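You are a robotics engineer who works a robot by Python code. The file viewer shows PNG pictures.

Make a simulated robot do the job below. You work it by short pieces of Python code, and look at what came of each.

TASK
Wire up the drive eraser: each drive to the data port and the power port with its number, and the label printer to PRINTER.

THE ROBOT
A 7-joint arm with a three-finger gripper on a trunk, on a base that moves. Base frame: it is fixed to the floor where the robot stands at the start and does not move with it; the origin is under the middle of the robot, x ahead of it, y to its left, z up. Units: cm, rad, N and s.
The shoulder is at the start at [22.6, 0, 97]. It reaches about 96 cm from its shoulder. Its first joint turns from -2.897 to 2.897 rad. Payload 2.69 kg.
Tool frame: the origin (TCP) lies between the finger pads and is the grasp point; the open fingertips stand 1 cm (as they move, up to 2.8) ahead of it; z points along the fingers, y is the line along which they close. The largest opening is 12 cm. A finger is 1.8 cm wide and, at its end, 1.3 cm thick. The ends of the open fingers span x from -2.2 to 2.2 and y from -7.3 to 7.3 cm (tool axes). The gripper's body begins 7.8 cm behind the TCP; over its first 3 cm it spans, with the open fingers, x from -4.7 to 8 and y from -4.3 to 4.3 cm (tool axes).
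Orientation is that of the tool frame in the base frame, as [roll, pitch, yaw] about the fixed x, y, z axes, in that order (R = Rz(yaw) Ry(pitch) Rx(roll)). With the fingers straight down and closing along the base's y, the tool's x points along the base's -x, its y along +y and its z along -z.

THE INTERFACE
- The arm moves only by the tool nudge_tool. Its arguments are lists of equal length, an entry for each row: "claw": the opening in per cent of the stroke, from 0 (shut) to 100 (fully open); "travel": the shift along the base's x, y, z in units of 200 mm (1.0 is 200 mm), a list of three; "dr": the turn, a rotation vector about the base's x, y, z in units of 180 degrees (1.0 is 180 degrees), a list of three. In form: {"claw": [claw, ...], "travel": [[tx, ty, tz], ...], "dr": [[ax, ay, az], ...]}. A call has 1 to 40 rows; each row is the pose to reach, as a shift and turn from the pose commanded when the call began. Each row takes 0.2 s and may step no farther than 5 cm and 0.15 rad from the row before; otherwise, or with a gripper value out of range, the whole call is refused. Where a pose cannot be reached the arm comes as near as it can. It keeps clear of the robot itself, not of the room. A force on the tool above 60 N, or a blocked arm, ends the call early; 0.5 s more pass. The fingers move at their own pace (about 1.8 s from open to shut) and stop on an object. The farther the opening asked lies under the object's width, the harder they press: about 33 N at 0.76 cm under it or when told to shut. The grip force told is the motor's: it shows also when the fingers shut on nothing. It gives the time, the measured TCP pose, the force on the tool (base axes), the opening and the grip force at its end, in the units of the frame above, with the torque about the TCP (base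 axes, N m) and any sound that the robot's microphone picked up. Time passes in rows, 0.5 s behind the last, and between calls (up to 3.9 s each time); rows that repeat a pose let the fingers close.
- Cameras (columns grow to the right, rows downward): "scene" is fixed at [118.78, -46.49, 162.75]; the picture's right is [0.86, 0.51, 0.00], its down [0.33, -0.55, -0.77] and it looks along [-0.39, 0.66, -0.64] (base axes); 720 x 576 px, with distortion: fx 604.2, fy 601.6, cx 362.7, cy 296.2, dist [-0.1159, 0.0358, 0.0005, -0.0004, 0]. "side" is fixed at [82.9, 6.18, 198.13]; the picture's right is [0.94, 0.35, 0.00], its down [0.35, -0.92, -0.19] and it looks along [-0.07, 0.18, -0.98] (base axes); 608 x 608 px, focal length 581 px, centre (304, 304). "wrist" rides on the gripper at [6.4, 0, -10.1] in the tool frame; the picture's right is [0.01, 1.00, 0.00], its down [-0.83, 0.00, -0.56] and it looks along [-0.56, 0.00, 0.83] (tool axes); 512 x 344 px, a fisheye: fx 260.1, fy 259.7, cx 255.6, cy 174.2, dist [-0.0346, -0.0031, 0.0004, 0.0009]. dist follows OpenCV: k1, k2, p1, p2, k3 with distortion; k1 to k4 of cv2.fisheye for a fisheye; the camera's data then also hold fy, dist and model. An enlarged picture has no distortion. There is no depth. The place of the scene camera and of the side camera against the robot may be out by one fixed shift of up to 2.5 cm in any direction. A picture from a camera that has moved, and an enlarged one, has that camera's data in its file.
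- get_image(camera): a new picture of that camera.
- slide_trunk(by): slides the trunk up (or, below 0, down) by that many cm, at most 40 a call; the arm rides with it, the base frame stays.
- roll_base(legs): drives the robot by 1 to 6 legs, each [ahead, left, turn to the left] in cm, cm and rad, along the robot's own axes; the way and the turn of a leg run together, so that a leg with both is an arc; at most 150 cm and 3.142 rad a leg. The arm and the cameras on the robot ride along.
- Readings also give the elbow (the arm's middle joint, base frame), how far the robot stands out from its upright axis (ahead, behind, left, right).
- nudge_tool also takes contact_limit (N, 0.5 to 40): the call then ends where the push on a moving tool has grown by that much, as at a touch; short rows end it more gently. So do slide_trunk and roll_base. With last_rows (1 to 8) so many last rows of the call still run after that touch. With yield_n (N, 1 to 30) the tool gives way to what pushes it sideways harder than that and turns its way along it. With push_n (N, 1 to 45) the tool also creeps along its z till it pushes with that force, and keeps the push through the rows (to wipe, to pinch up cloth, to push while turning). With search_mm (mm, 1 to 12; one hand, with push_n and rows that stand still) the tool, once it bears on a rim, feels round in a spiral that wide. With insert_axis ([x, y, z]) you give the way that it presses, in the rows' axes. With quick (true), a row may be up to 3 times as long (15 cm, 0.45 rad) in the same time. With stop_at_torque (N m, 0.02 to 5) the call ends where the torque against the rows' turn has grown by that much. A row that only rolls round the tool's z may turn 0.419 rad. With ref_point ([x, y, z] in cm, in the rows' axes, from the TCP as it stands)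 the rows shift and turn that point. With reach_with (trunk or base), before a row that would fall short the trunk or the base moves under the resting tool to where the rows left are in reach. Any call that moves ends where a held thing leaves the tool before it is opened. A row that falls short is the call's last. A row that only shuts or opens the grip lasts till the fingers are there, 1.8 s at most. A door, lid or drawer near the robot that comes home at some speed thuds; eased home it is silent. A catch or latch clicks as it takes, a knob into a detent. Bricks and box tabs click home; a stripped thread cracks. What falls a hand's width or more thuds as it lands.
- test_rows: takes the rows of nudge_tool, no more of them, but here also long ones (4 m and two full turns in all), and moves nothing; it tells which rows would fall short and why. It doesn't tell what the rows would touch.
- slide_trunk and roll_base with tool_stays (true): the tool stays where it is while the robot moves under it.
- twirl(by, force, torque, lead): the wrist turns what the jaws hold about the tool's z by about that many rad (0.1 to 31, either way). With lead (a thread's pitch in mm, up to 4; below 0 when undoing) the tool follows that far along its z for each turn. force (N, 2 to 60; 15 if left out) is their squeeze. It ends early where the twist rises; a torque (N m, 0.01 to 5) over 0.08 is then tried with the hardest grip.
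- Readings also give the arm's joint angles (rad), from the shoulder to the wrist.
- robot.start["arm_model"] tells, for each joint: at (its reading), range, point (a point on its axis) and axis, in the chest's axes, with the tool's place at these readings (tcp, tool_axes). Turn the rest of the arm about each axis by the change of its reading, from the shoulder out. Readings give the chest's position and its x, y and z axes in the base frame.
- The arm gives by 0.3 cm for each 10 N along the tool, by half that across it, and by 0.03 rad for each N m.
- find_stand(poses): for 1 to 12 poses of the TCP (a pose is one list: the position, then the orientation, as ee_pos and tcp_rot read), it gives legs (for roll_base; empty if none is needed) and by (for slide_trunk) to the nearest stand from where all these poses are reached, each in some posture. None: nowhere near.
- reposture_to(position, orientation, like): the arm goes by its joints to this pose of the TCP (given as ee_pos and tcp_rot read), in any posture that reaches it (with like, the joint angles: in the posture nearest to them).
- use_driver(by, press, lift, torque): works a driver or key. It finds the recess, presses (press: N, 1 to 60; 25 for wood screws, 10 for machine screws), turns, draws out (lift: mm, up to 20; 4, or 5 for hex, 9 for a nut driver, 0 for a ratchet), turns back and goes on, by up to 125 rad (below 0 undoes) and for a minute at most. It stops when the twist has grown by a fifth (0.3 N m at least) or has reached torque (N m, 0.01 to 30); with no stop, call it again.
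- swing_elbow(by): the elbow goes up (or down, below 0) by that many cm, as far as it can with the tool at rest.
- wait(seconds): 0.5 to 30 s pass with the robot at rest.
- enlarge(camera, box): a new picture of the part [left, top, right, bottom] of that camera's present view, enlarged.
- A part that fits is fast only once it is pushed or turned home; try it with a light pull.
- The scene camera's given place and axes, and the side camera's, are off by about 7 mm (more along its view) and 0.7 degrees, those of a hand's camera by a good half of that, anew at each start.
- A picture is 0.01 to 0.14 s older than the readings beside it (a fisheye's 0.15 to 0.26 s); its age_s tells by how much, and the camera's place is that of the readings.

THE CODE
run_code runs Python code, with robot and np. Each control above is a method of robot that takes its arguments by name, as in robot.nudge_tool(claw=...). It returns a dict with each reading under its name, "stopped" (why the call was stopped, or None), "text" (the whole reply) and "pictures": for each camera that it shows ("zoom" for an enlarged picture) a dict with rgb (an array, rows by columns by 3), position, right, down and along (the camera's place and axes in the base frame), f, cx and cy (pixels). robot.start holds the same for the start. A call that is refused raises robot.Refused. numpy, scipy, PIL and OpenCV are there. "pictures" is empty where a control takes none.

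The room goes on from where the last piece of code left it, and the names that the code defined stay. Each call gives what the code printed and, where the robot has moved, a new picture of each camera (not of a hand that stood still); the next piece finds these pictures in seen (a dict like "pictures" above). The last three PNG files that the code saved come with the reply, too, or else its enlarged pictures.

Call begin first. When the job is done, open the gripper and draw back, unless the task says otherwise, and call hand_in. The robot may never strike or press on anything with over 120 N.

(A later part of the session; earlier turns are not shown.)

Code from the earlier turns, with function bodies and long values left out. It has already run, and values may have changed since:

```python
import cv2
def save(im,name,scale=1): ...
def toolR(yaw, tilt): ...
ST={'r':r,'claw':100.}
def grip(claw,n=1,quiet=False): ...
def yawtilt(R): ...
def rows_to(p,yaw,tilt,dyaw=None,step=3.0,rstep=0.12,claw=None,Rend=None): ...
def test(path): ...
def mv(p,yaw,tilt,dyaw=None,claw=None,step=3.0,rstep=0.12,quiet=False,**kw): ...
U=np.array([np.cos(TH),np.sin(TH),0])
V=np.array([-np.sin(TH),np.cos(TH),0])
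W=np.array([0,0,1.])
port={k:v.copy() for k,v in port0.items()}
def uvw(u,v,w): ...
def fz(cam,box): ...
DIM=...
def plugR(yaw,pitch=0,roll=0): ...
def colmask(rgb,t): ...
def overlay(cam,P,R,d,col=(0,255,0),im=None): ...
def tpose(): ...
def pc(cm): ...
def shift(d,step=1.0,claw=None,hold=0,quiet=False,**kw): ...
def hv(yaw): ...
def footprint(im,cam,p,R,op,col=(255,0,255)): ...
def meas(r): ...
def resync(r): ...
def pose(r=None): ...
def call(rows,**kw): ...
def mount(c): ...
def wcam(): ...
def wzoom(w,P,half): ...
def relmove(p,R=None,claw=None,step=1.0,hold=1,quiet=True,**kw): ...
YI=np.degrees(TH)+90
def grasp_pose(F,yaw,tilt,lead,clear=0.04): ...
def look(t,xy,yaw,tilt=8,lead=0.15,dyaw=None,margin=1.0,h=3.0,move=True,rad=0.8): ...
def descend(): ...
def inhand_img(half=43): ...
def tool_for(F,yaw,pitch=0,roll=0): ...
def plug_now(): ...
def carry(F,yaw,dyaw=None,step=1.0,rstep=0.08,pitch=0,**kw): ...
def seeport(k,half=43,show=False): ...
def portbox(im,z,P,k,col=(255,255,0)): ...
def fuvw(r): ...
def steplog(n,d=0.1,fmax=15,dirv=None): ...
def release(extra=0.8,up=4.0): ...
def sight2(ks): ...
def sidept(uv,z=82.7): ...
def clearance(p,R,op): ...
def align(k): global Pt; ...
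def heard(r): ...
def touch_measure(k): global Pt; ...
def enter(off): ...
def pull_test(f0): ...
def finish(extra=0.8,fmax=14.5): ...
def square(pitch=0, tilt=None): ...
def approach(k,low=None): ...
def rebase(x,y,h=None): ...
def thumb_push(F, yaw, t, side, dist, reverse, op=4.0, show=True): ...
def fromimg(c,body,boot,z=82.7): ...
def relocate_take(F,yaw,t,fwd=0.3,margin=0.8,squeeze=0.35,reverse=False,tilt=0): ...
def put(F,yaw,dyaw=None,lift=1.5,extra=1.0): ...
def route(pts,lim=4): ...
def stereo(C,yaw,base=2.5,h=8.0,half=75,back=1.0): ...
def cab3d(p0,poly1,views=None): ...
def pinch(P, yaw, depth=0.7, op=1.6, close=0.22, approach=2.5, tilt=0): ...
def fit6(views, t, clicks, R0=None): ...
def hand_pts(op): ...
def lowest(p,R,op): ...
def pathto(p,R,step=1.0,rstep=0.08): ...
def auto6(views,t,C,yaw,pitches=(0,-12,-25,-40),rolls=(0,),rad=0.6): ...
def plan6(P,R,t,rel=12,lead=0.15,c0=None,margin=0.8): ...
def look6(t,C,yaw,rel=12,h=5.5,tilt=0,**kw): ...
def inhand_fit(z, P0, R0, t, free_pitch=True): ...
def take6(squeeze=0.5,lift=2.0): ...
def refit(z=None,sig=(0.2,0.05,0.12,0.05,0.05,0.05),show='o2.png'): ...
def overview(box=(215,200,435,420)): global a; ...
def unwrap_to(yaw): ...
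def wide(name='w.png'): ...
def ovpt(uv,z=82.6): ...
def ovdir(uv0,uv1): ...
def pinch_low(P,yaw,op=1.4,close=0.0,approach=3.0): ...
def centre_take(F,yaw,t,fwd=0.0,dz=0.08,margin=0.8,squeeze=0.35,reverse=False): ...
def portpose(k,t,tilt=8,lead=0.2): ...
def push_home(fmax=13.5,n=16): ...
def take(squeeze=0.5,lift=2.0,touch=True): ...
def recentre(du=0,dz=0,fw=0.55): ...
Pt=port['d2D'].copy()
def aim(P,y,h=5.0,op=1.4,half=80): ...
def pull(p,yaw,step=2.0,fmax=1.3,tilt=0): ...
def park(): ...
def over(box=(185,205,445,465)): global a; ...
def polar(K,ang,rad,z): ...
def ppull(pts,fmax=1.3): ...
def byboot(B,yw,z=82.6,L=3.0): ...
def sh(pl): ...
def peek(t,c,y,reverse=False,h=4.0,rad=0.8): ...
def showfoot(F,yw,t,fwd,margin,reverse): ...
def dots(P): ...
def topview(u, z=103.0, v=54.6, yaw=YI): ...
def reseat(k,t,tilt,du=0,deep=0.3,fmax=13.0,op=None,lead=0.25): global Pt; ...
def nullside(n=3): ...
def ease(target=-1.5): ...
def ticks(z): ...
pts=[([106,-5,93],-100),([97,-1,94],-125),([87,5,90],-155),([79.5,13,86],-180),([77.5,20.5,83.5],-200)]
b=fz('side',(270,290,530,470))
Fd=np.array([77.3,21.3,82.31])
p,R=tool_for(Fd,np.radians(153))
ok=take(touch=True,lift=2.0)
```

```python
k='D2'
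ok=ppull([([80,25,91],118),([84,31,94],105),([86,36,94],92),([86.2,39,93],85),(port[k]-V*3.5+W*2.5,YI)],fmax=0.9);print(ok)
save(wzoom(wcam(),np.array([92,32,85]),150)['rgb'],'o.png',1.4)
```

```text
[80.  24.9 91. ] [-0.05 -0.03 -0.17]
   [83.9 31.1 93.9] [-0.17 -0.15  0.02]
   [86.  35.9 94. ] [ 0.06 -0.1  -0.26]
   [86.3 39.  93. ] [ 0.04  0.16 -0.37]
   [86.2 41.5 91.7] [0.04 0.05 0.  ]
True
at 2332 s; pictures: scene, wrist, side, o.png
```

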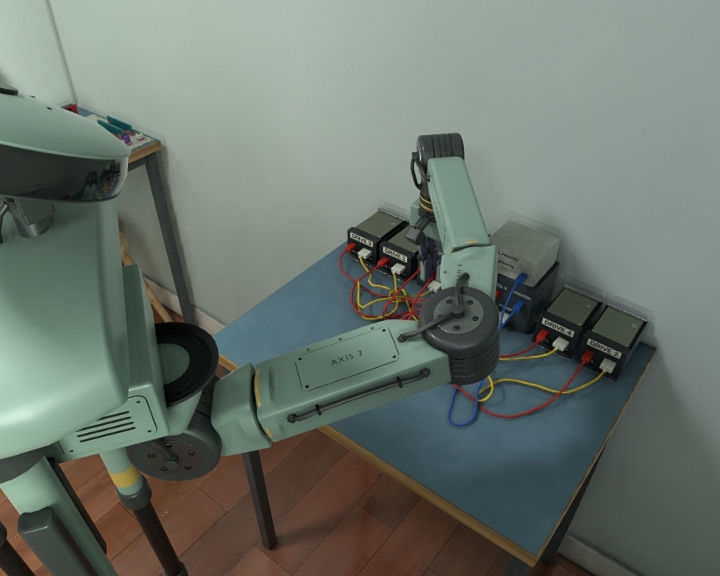

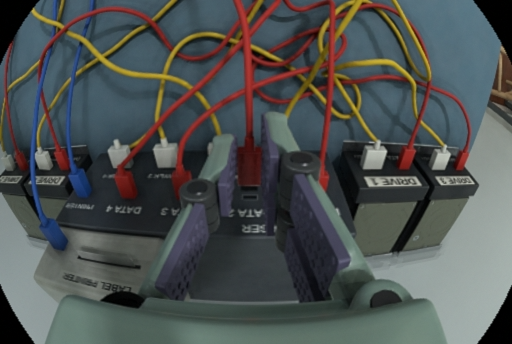

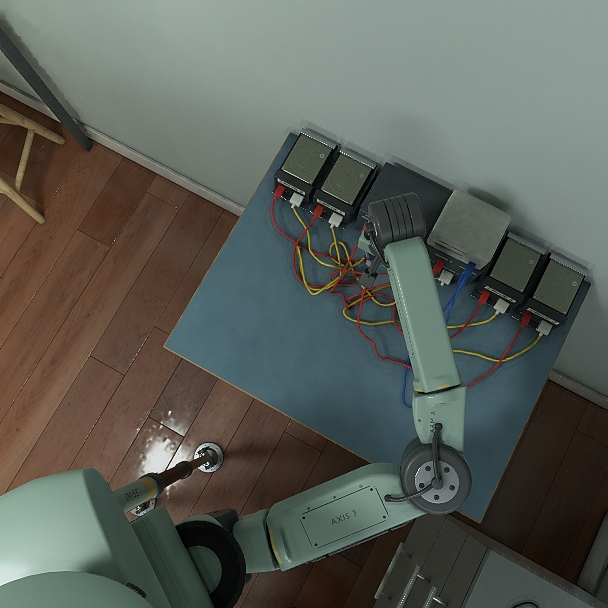

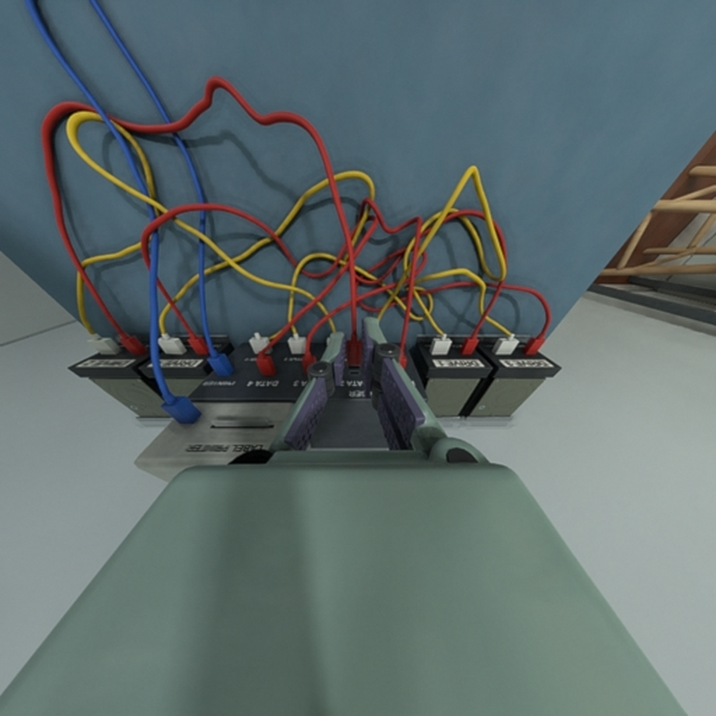

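```python
ok=ppull([(port[k]-V*2.2+W*1.2,YI),(port[k]-V*2.2,YI)],fmax=1.2)
if ok:print(approach(k))
```

```text
[86.5 42.7 90.4] [ 0.22 -0.37 -0.07]
   [86.4 42.7 89.2] [ 0.11 -0.16 -0.16]
port D2 seen at [79.657 56.573 89.285] diff [0.04  0.    0.106] score 0.84 (1.04, 0.92)
t 2339.7 p [86.36 41.93 91.2 ] yaw 82.1 tilt 4.1 F [0.6, -0.8, -0.3] M [-0.02, 0.05, 0.02] w 1.41 19.1 q [ 0.18  1.73 -1.47  1.41 -1.47  1.64 -2.46] STOP: stopped in row 9: the force on the tool changed by as much as was asked; the commanded pose now lies on the row's line, as far along as the tool got
touch: tip [79.725 56.782 88.629] port-tip [0.017 0.    0.568] port-stored [0.125 0.209 0.019] score 0.84 F [-0.364 -1.142  0.07 ]
t 2343.8 p [86.36 42.05 91.73] yaw 82.0 tilt 4.1 F [0.4, -0.3, 0.2] M [0.0, 0.0, 0.02] w 1.41 19.5 q [ 0.18  1.74 -1.46  1.4  -1.47  1.65 -2.46] STOP: stopped in row 6: the force on the tool changed by as much as was asked; the commanded pose now lies on the row's line, as far along as the tool got
gap [-0.015 -0.567 -0.061] F [ 0.237 -0.108  0.17 ]
True
at 2344 s; pictures: scene, wrist, side, o.png
```

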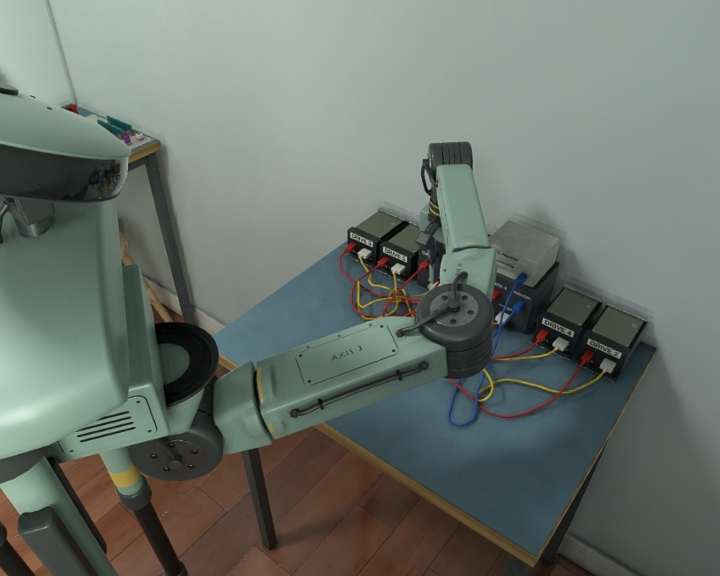

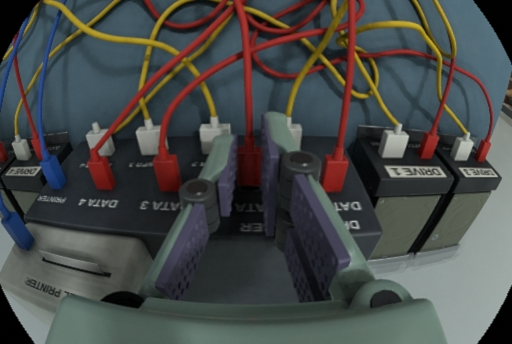

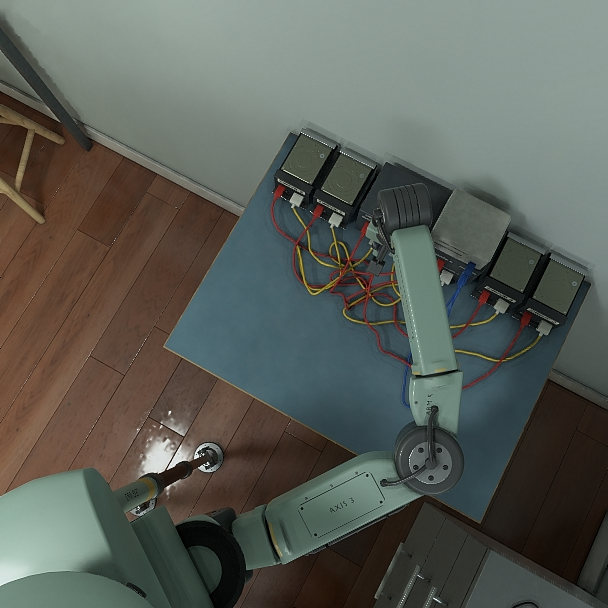

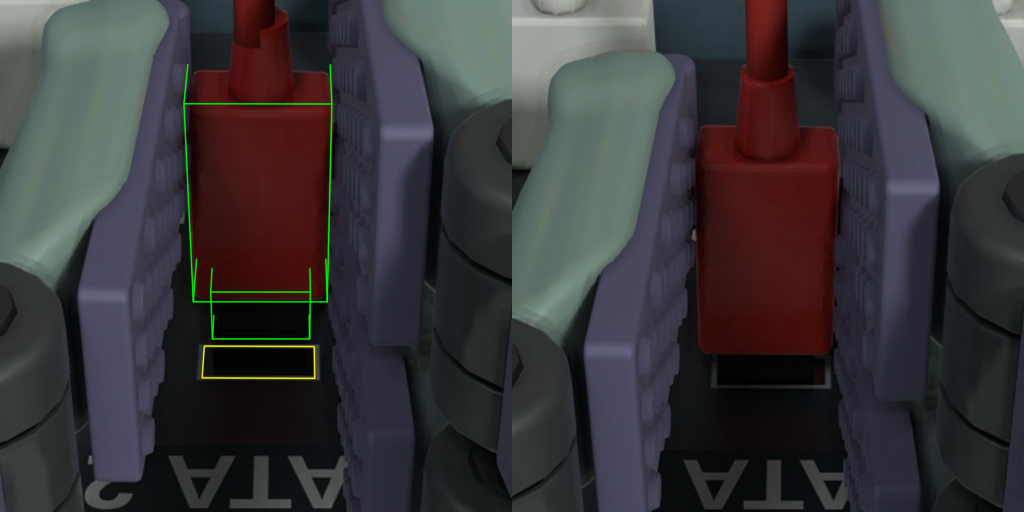

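```python
shift(-U*0.05,hold=2,quiet=True)
ok=finish(extra=0.55,fmax=14);print(ok)
```

```text
0 gap [-0.117 -0.557  0.118] F [ 1.849 -2.011  0.32 ] 1.41 19.0 []
  1 gap [-0.113 -0.459 -0.027] F [ 1.359 -5.332 -0.96 ] 1.41 19.3 []
  2 gap [-0.194 -0.461 -0.067] F [ 1.647 -7.726 -0.23 ] 1.41 19.0 []
  3 gap [-0.161 -0.27  -0.165] F [  0.277 -10.181   0.54 ] 1.41 19.1 []
  4 gap [-0.19  -0.316 -0.015] F [ 0.481 -9.91  -0.35 ] 1.41 18.9 []
  5 gap [-0.09   0.01  -0.127] F [ 0.296 -9.32  -0.29 ] 1.41 19.4 ['heard: snap']
  6 gap [-0.089  0.031 -0.127] F [  0.986 -12.343   0.08 ] 1.41 19.5 []
pull [-0.565  4.071 -2.65 ] gap [-0.094  0.034 -0.125] []
t 2356.6 p [86.22 41.89 96.1 ] yaw 82.2 tilt 3.9 F [0.3, -0.8, 0.2] M [0.01, -0.04, -0.04] w 1.95 0.1 q [ 0.17  1.8  -1.42  1.36 -1.42  1.71 -2.48] 
True
at 2357 s; pictures: scene, wrist, side, o.png
```

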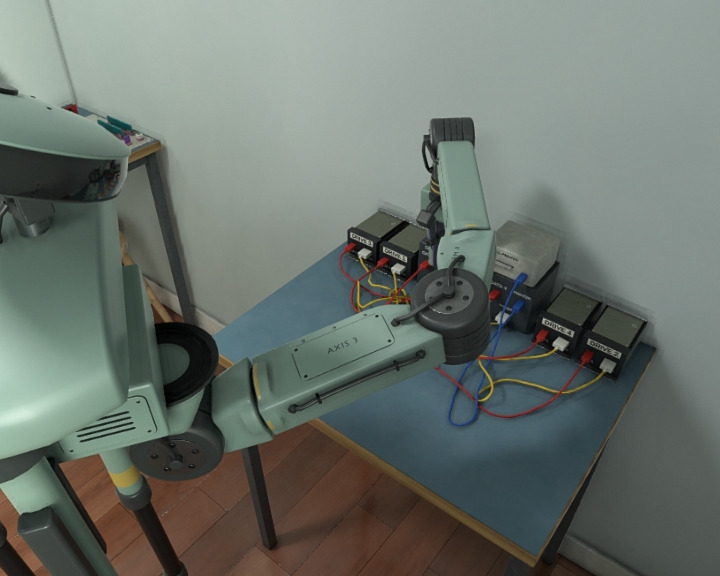

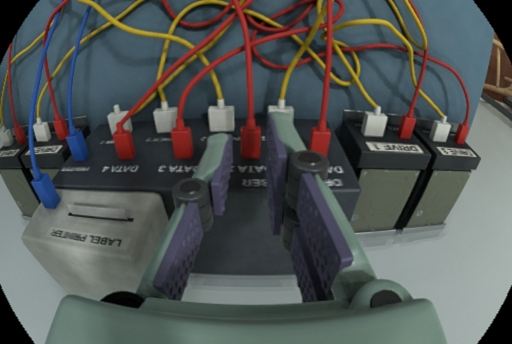

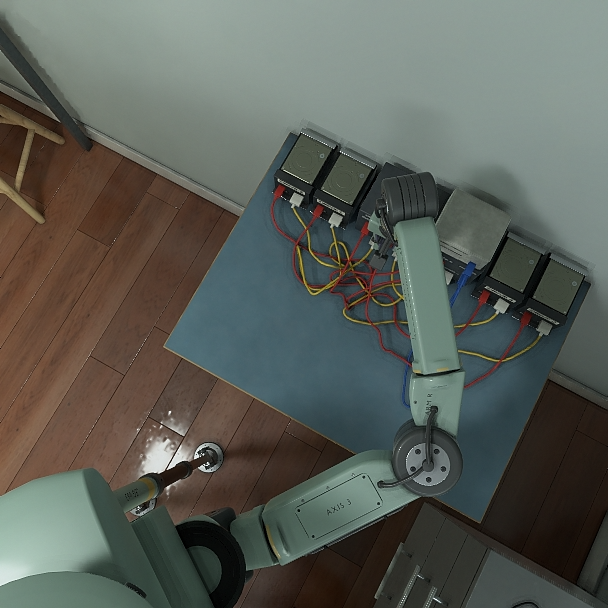

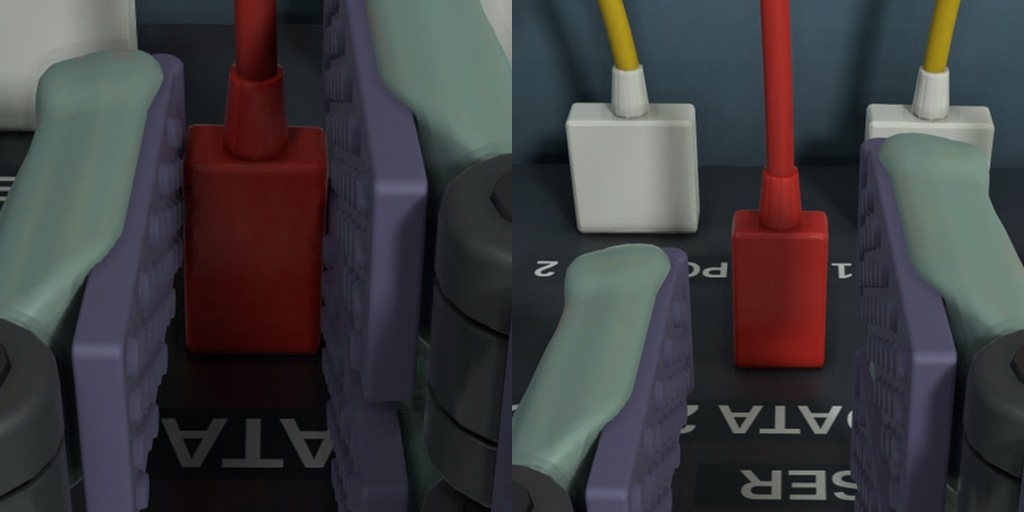

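```python
shift(-V*5+W*6,quiet=True)
def top2(u,z,v=55.3):
    yaw=YI-180;R=toolR(np.radians(yaw),0);c=uvw(u,v,0);p=c-R[:,0]*6.4;p[2]=z
    mv(p,yaw,0,claw=60,quiet=True);grip(60,4,True)
    return wcam()
mv([80,32,102],0,0,claw=60,quiet=True);mv([72,32,101],YI-180,0,quiet=True)
def lab(z,k):
    im=z['rgb'].copy();cv2.putText(im,k,(10,500),0,1.2,(255,255,0),2);return cv2.resize(im,(384,384))
ims=[]
for u,z_,ks in[(57,96,('d3D','d3P')),(66,96,('d1D','d1P')),(77,99,('D1','P1','D2')),(83.5,100,('P2','D3'))]:
    w=top2(u,z_)
    for k in ks:ims.append(lab(wzoom(w,port[k]-V*1.0,26),k))
save(np.vstack([np.hstack(ims[i:i+3]) for i in(0,3,6)]),'o.png')
```

```text
at 2374 s; pictures: scene, wrist, side, o.png
```

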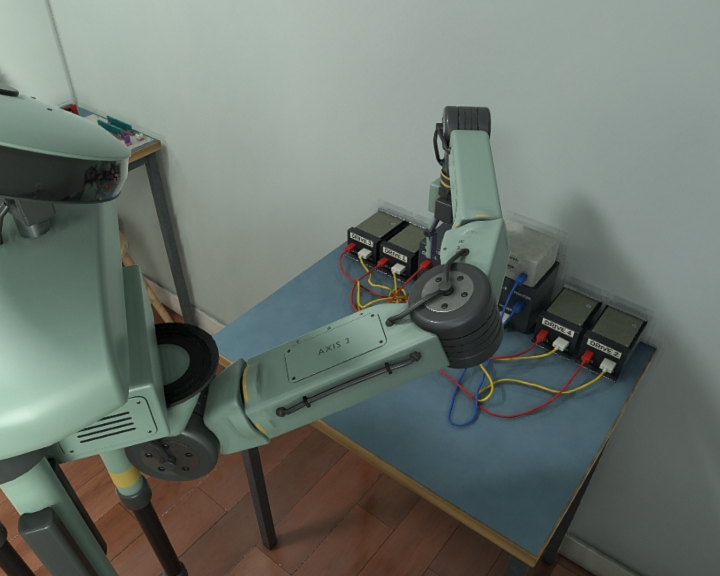

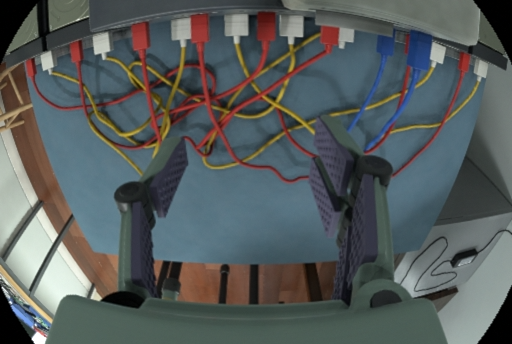

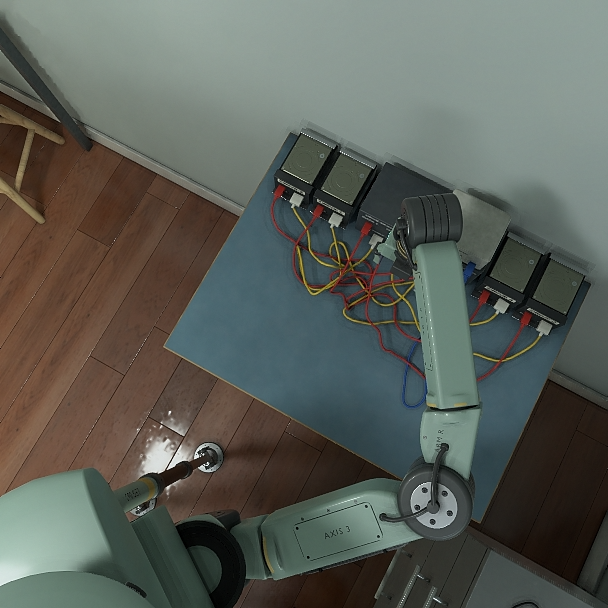

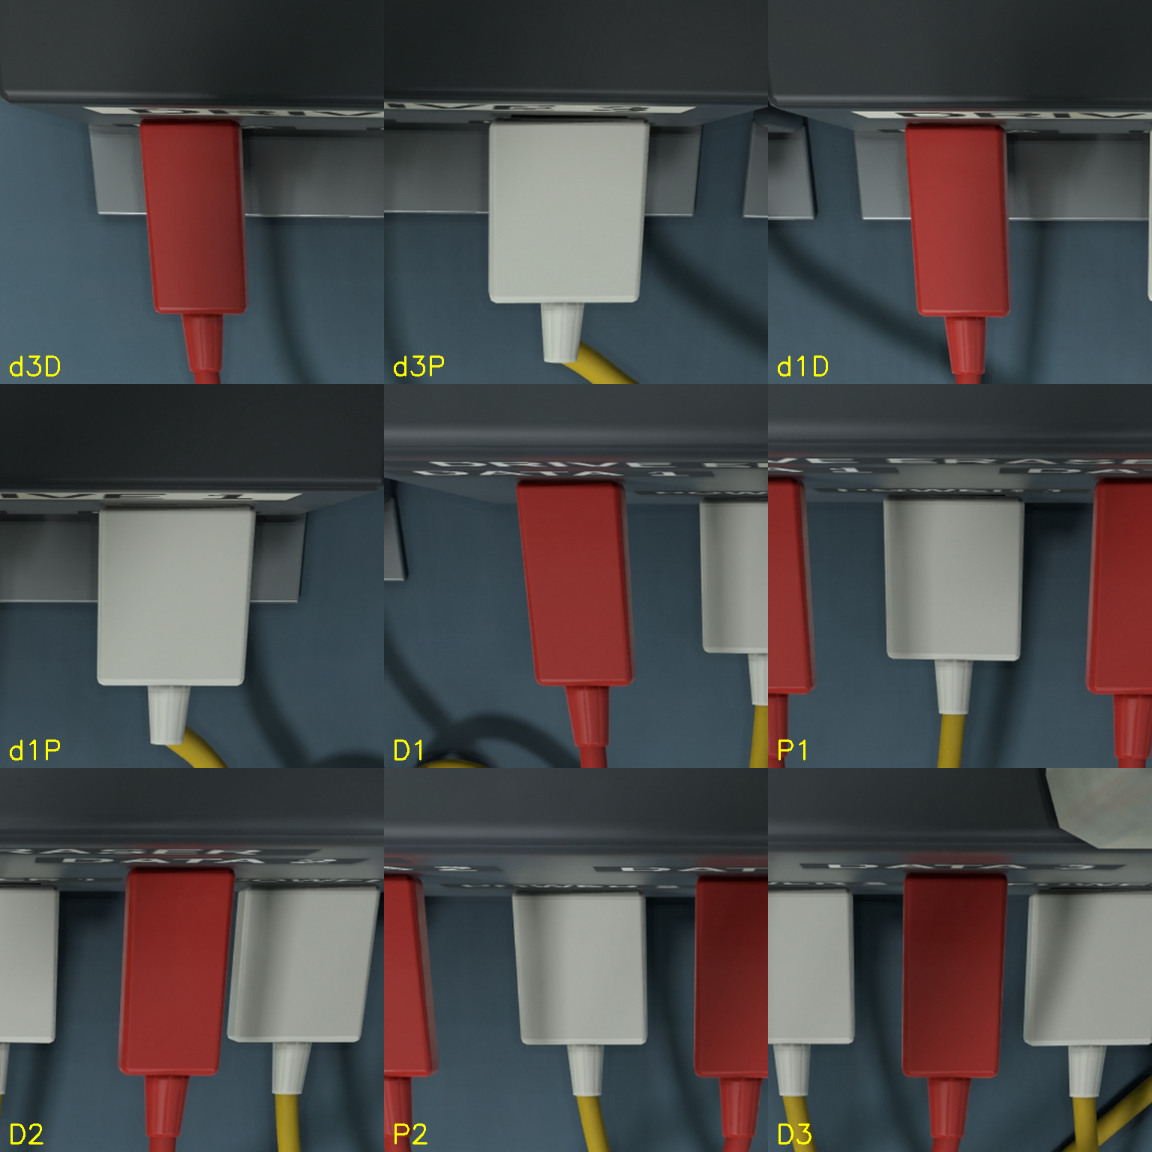

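```python
ims=[]
for u,z_,v_,ks in[(89,101,54.6,('P3','D4')),(91.5,101,54.6,('P4',)),(99,101,55.0,('PR',)),(95,104,55.6,('LP',)),(103,101,55.3,('d4D','d4P')),(112,97,55.3,('d2D','d2P'))]:
    w=top2(u,z_,v_)
    for k in ks:ims.append(lab(wzoom(w,port[k]-V*1.0,26 if k!='LP' else 34),k))
save(np.vstack([np.hstack(ims[i:i+3]) for i in(0,3,6)]),'o.png');print(pose()[0],ST['r']['joint angles'])
```

```text
[117.872  32.628  96.776] [0.494, 1.836, -1.527, 0.967, -1.372, 1.756, -0.061]
at 2385 s; pictures: scene, wrist, side, o.png
```

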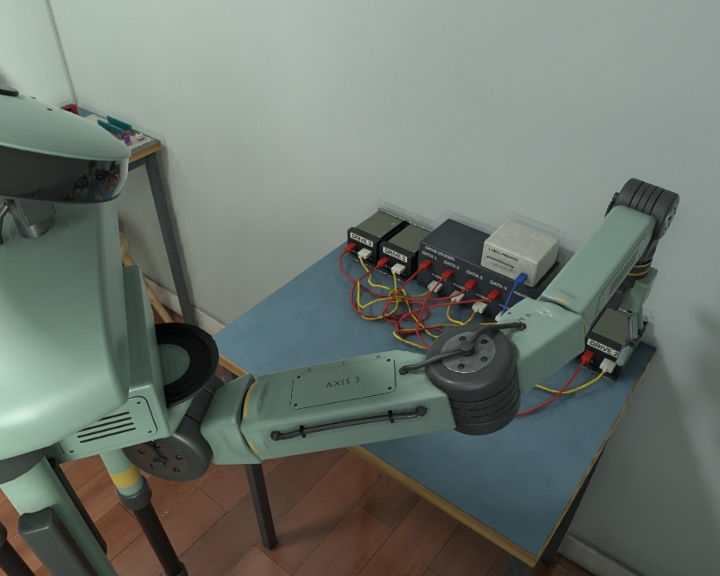

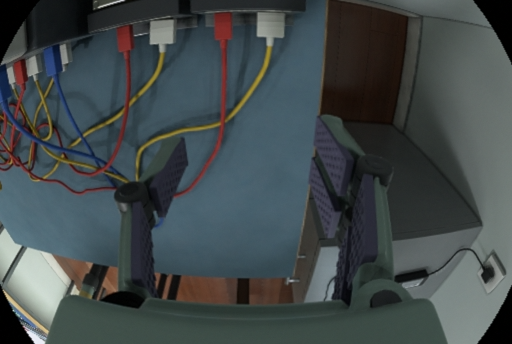

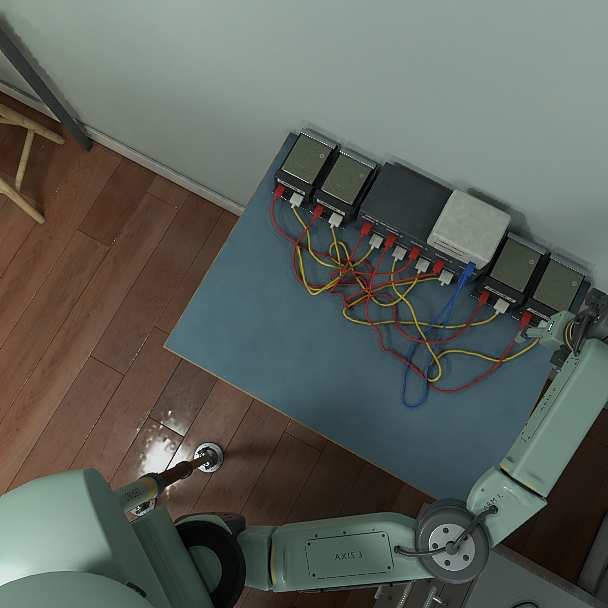

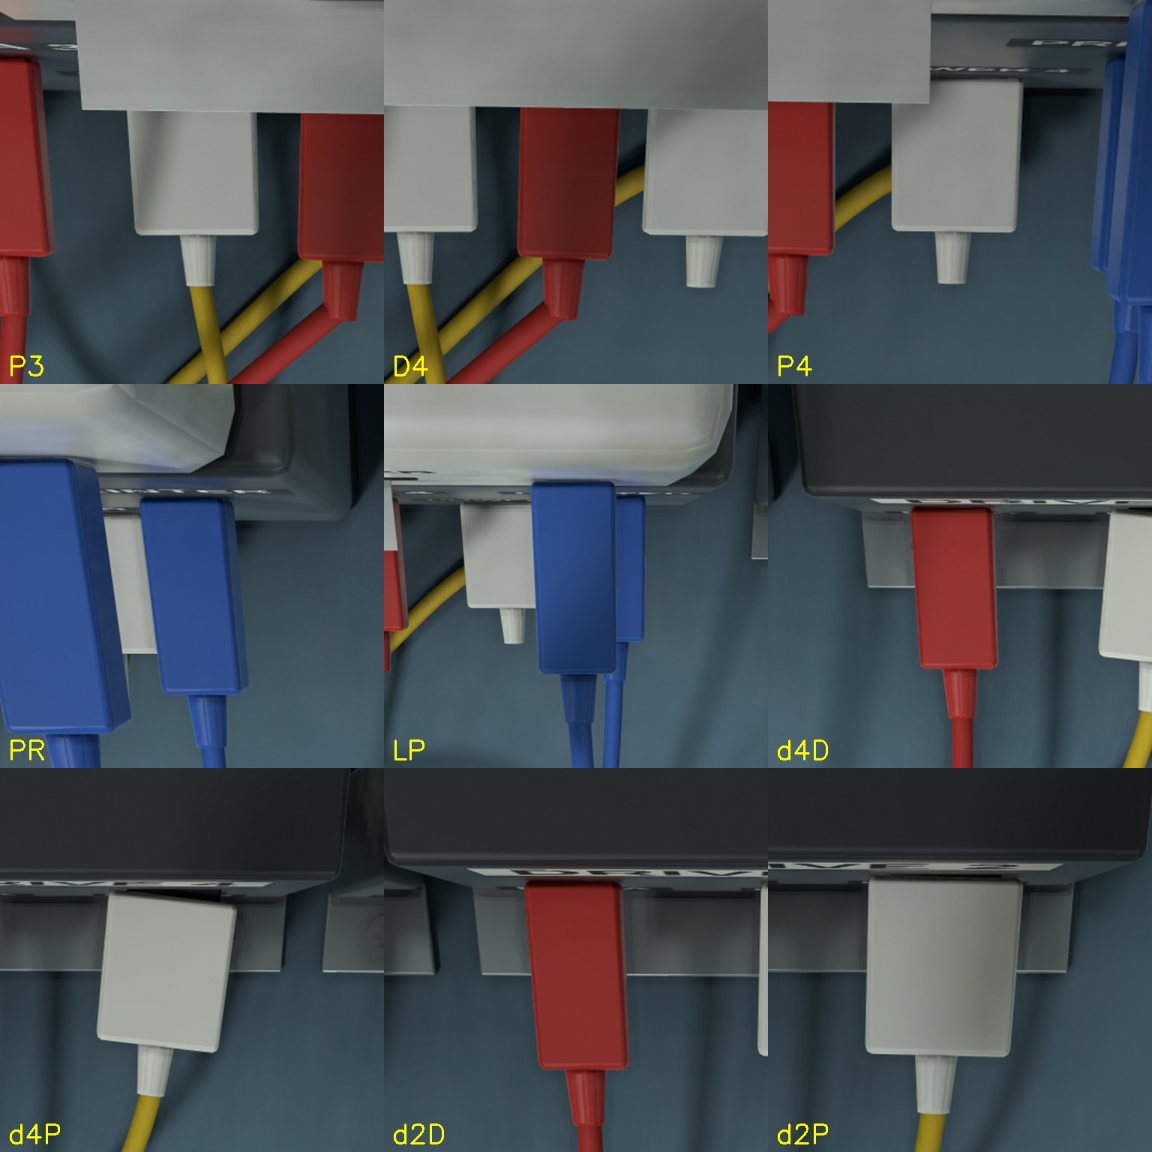

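```python
mv([113,24,101],-60,0,quiet=True);mv([112,24,101],50,0,quiet=True)
r=rebase(69,-25.5,46)
for k in('d4P','d2P'):
    p,R=portpose(k,'Y',3,0.3);yy,tt=yawtilt(R);print(k,test(rows_to(p,yy,tt))['text'])
```

```text
t 2393.5 p [112.12  23.87 101.24] yaw 49.9 tilt 0.3 F [-0.1, -1.0, 0.2] M [-0.02, 0.02, 0.04] w 7.12 0.0 q [ 0.92  1.84 -1.2   1.89 -1.19  1.82 -2.14] 
[68.76, -25.49, 0.805]
d4P every row is in reach
d2P every row is in reach
at 2394 s; pictures: scene, wrist, side
```

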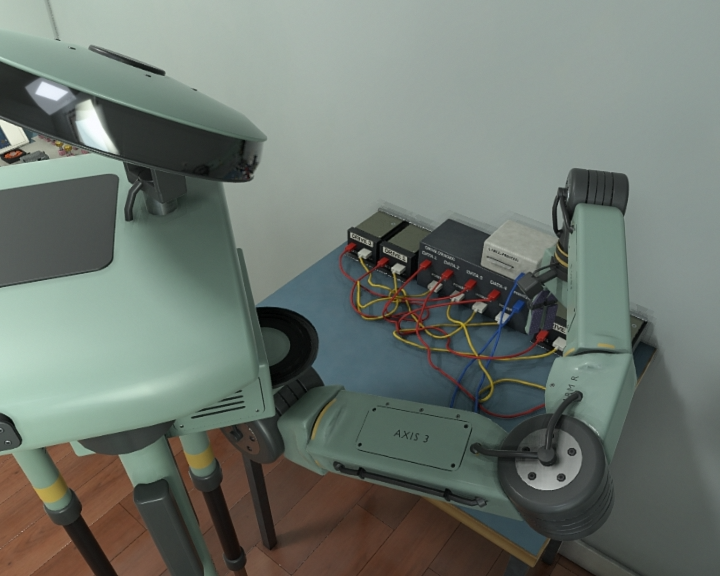

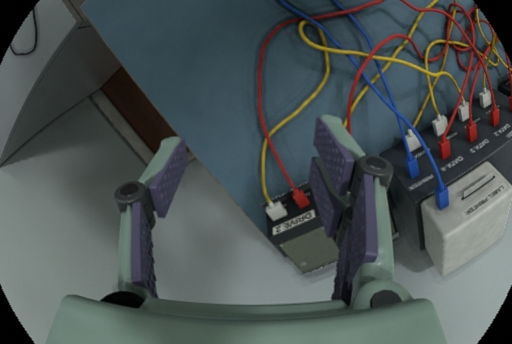

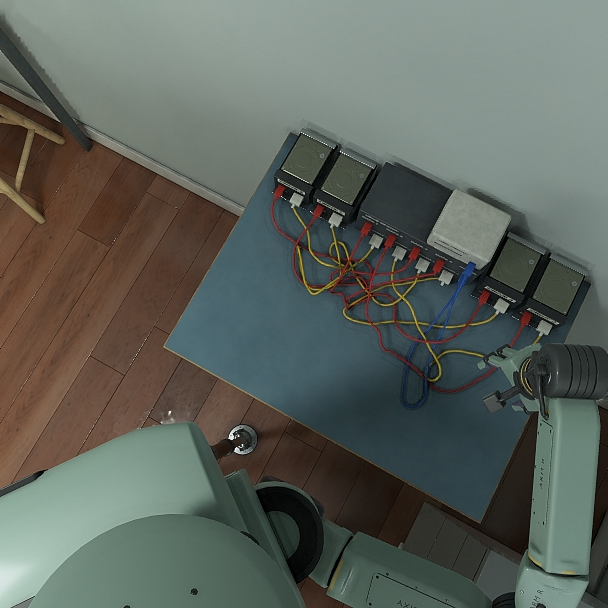

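```python
k='d4P';p,R=portpose(k,'Y',3,0.3)
mv(p+W*8-V*2.0,YI,3,claw=pc(3.0),quiet=True);grip(pc(3.0),5,True)
relmove(p+W*1.1-U*0.1,R,step=0.6,contact_limit=3,quiet=False)
w=wcam();z=wzoom(w,port[k]-V*1.5,55)
im=overlay(z,port[k],plugR(np.radians(YI)),DIM['Y']);save(im,'o.png',1.4)
```

```text
t 2400.1 p [111.38  38.87  88.52] yaw 81.8 tilt 3.0 F [0.3, 0.0, -1.3] M [0.03, -0.02, -0.02] w 3.04 0.1 q [ 0.56  1.7  -1.48  1.62 -1.46  1.6  -2.7 ]
at 2400 s; pictures: scene, wrist, side, o.png
```

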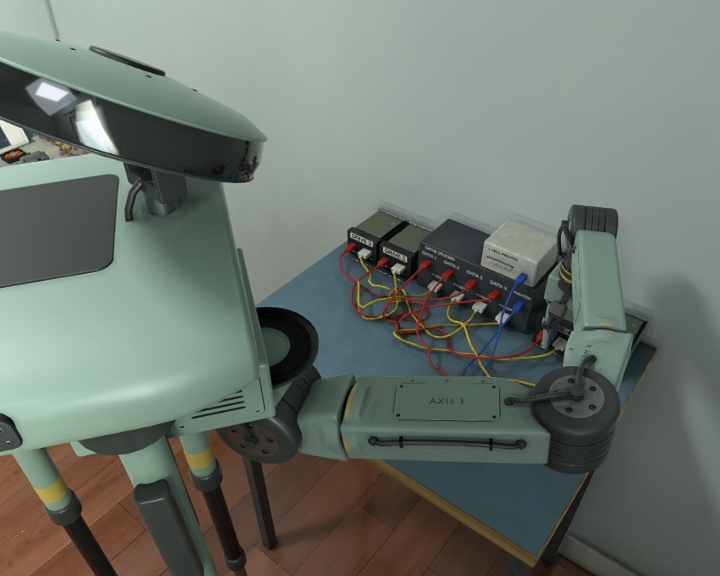

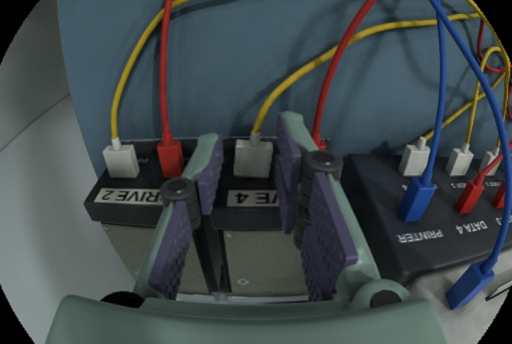

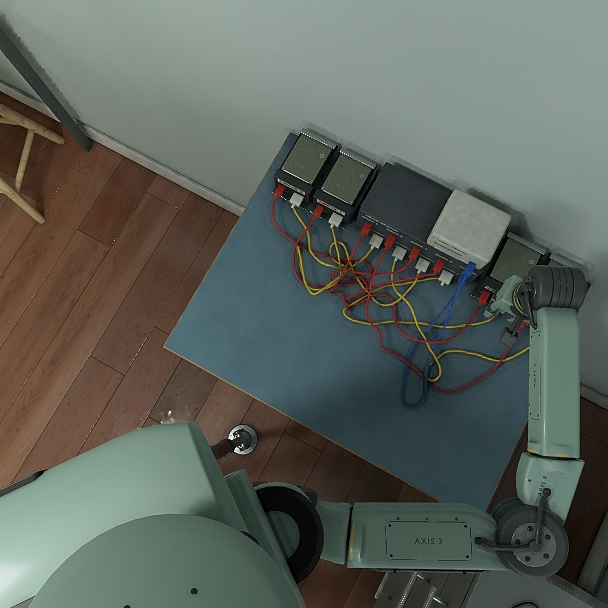

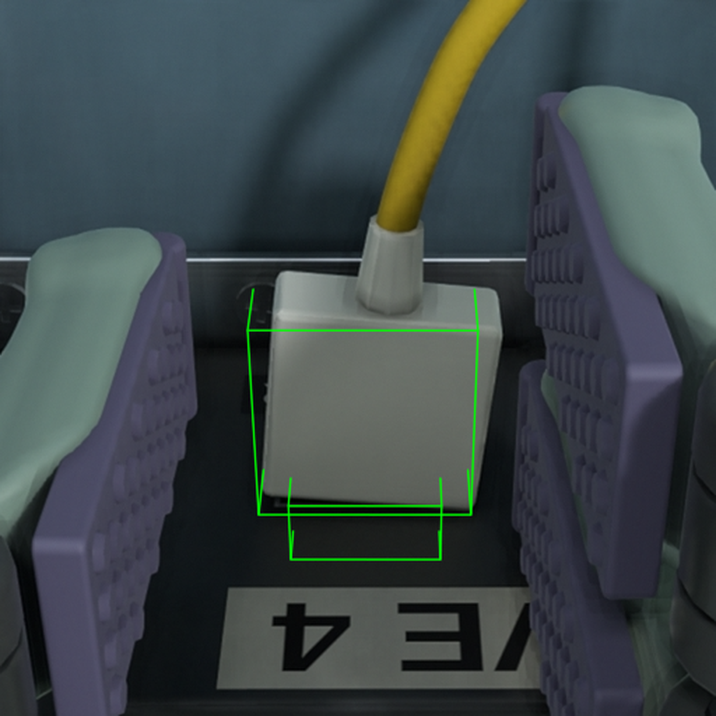

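```python
if reseat('d4P','Y',3,du=-0.08,deep=0.15,lead=0.3):
    shift(U*0.06,hold=1,quiet=True)
    snap,f=push_home(11.5,n=8)
    nullside(2)
    save(inhand_img()['rgb'],'o.png',1.3)
```

```text
t 2401.7 p [111.35  39.12  87.36] yaw 82.3 tilt 2.9 F [0.3, -0.3, 0.0] M [-0.03, -0.01, -0.03] w 3.04 0.1 q [ 0.56  1.69 -1.5   1.63 -1.47  1.59 -2.7 ] 
t 2403.7 p [111.33  39.12  87.34] yaw 82.3 tilt 2.9 F [-0.39, -0.1, 0.06] M [-0.03, 0.03, 0.02] w 2.17 18.6 q [ 0.56  1.69 -1.5   1.63 -1.47  1.59 -2.7 ] 
F after grip [-0.108 -0.025 -0.1  ]
  0 gap [-0.004  0.052  0.006] F [-3.22  -3.798  0.56 ] 2.17 18.8 []
  1 gap [-0.006  0.056  0.011] F [-1.79  -7.565  0.51 ] 2.17 18.6 []
  2 gap [-0.065  0.059  0.001] F [-1.922 -9.341 -0.07 ] 2.17 18.9 []
  3 gap [-0.053  0.1    0.002] F [ -1.468 -11.912   0.47 ] 2.17 18.6 []
  side -1.55 0.43 v -12.64
  side -1.53 0.29 v -12.36
at 2411 s; pictures: scene, wrist, side, o.png
```

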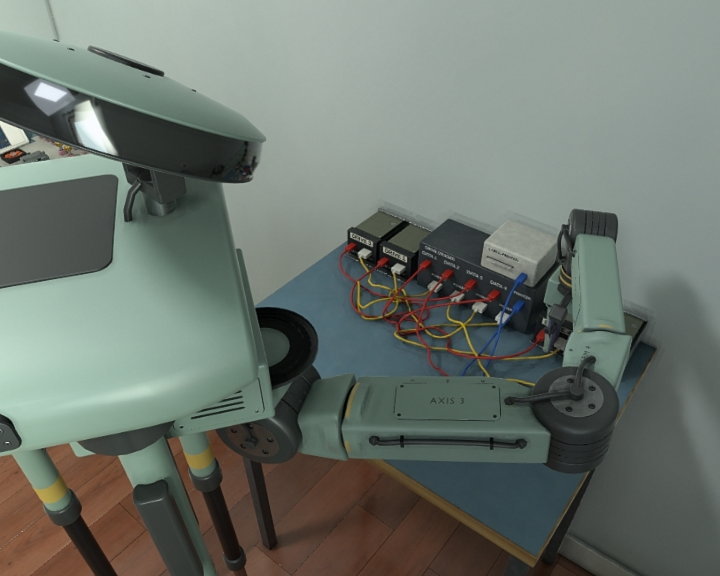

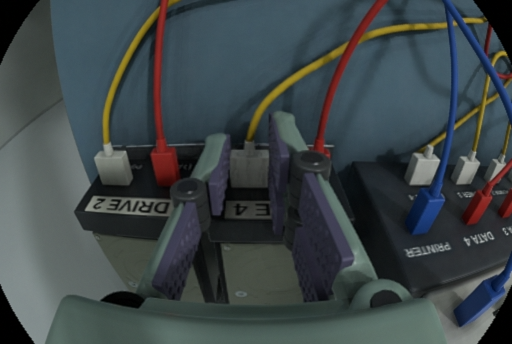

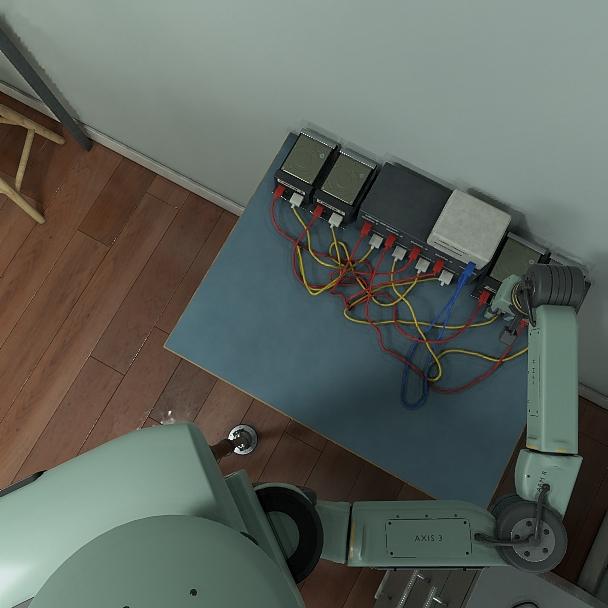

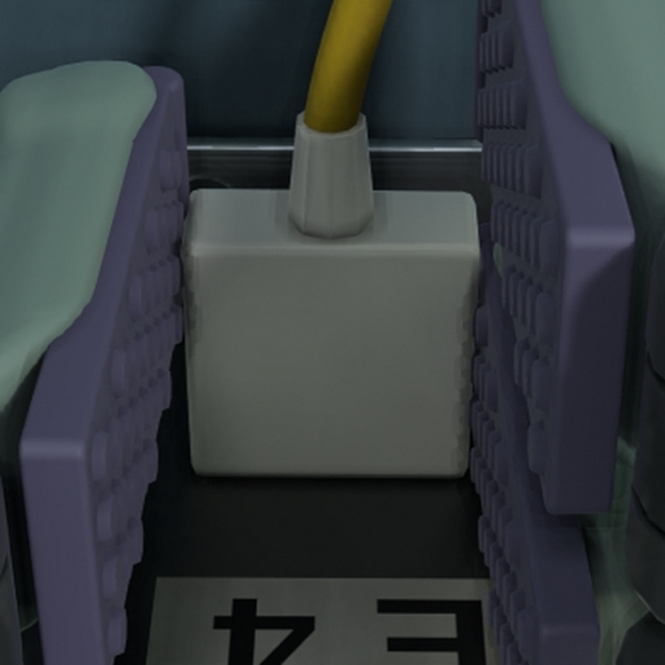

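```python
print(pull_test(12.4))
r=shift(V*0.3,hold=2,quiet=True);print(fuvw(r),heard(r))
ease();nullside(2);release(0.55)
w=wcam();save(wzoom(w,Pt-V*1.5,50)['rgb'],'b.png')
k='d2P';p,R=portpose(k,'Y',3,0.3)
mv(p+W*4.5-V*0.8,YI,3,claw=pc(2.9),quiet=True);grip(pc(2.9),5,True)
relmove(p+W*1.1-U*0.05,R,step=0.6,contact_limit=3,quiet=False)
w=wcam();z=wzoom(w,port[k]-V*1.5,55)
im=overlay(z,port[k],plugR(np.radians(YI)),DIM['Y']);save(im,'o.png',1.3)
```

```text
pull [-1.02  2.29 -0.17] gap [-0.066  0.096 -0.002] []
True
[-1.858 -7.796  0.54 ] []
  v -8.02
  v -1.04
  side -0.24 0.24 v -0.85
t 2420.1 p [111.33  38.35  91.57] yaw 82.5 tilt 2.9 F [-0.3, -0.2, -0.3] M [-0.04, -0.04, 0.02] w 2.71 0.0 q [ 0.57  1.74 -1.44  1.62 -1.41  1.64 -2.71] 
t 2424.3 p [120.39  37.53  88.61] yaw 81.9 tilt 2.8 F [0.1, 0.6, -0.4] M [0.01, 0.0, 0.0] w 2.86 0.0 q [ 0.62  1.69 -1.49  1.45 -1.47  1.62 -2.93]
at 2424 s; pictures: scene, wrist, side, b.png, o.png
```

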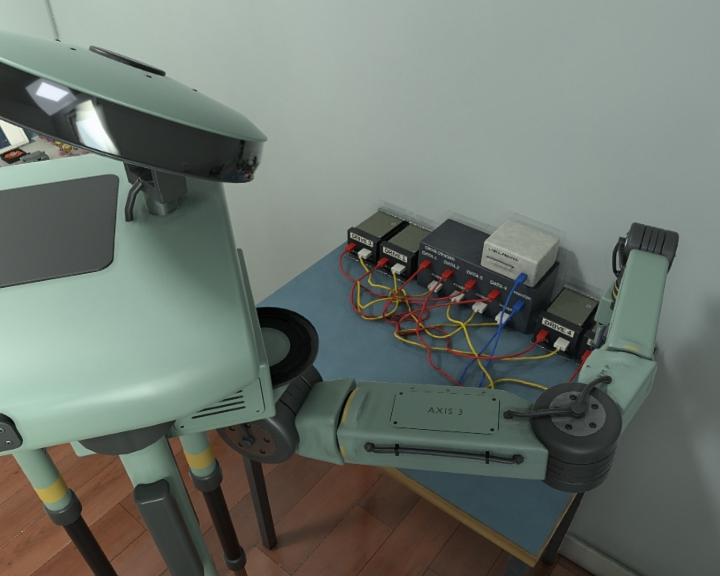

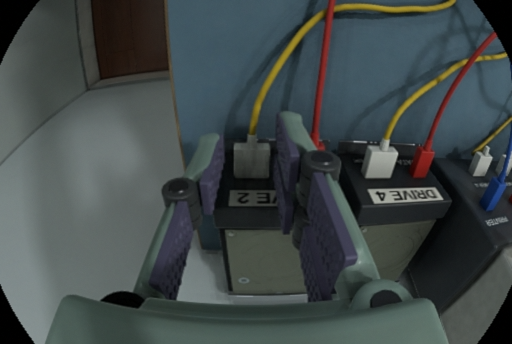

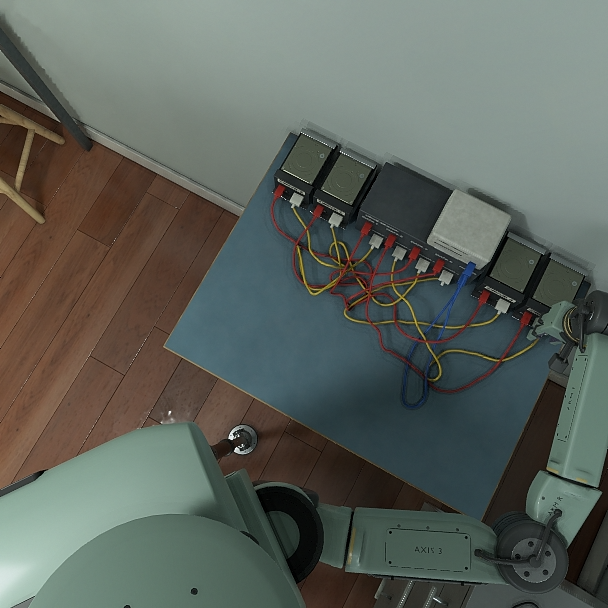

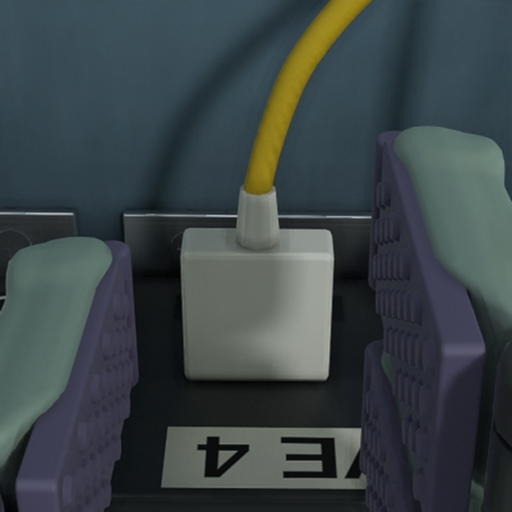

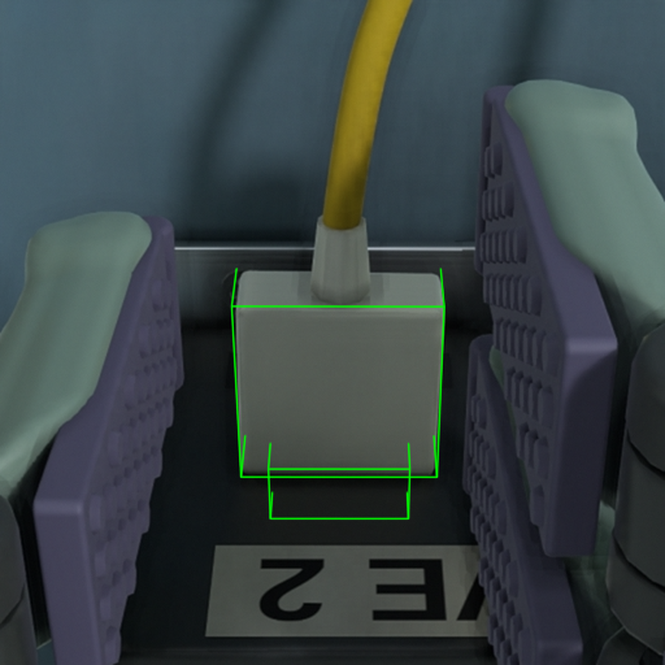

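```python
if reseat('d2P','Y',3,du=-0.06,deep=0.15,lead=0.3):
    snap,f=push_home(10.5,n=8)
    nullside(2)
    a_=inhand_img()['rgb']
    ease();nullside(2);release(0.55)
    w=wcam();save(np.hstack([a_,wzoom(w,Pt-V*1.5,50)['rgb']]),'o.png')
```

```text
t 2425.7 p [120.19  37.6   87.11] yaw 81.9 tilt 2.8 F [-0.7, -0.9, 0.5] M [0.0, 0.01, -0.03] w 2.86 0.1 q [ 0.62  1.68 -1.5   1.46 -1.48  1.6  -2.92] 
t 2427.2 p [120.19  37.6   87.09] yaw 82.1 tilt 3.0 F [0.28, -0.25, -0.02] M [0.01, -0.01, 0.04] w 2.2 18.5 q [ 0.63  1.68 -1.5   1.46 -1.48  1.6  -2.93] 
F after grip [ 0.228 -0.402  0.17 ]
  0 gap [-0.013 -0.013 -0.04 ] F [ 0.628 -2.517  0.31 ] 2.2 18.6 []
  1 gap [-0.004 -0.011 -0.04 ] F [ 0.682 -6.256  0.69 ] 2.2 19.2 []
  2 gap [-0.001  0.013 -0.041] F [ -0.536 -12.649   0.23 ] 2.2 18.2 []
  side -0.63 0.33 v -13.65
  v -13.83
  v -2.9
  v -3.0
  v 0.14
  side 2.98 0.03 v -0.15
  side 1.79 -2.24 v 2.05
t 2443.0 p [120.15  36.76  91.24] yaw 81.9 tilt 2.9 F [0.5, -0.2, 0.4] M [0.01, -0.01, 0.03] w 2.7 0.1 q [ 0.64  1.73 -1.46  1.46 -1.44  1.65 -2.93]
at 2443 s; pictures: scene, wrist, side, o.png
```

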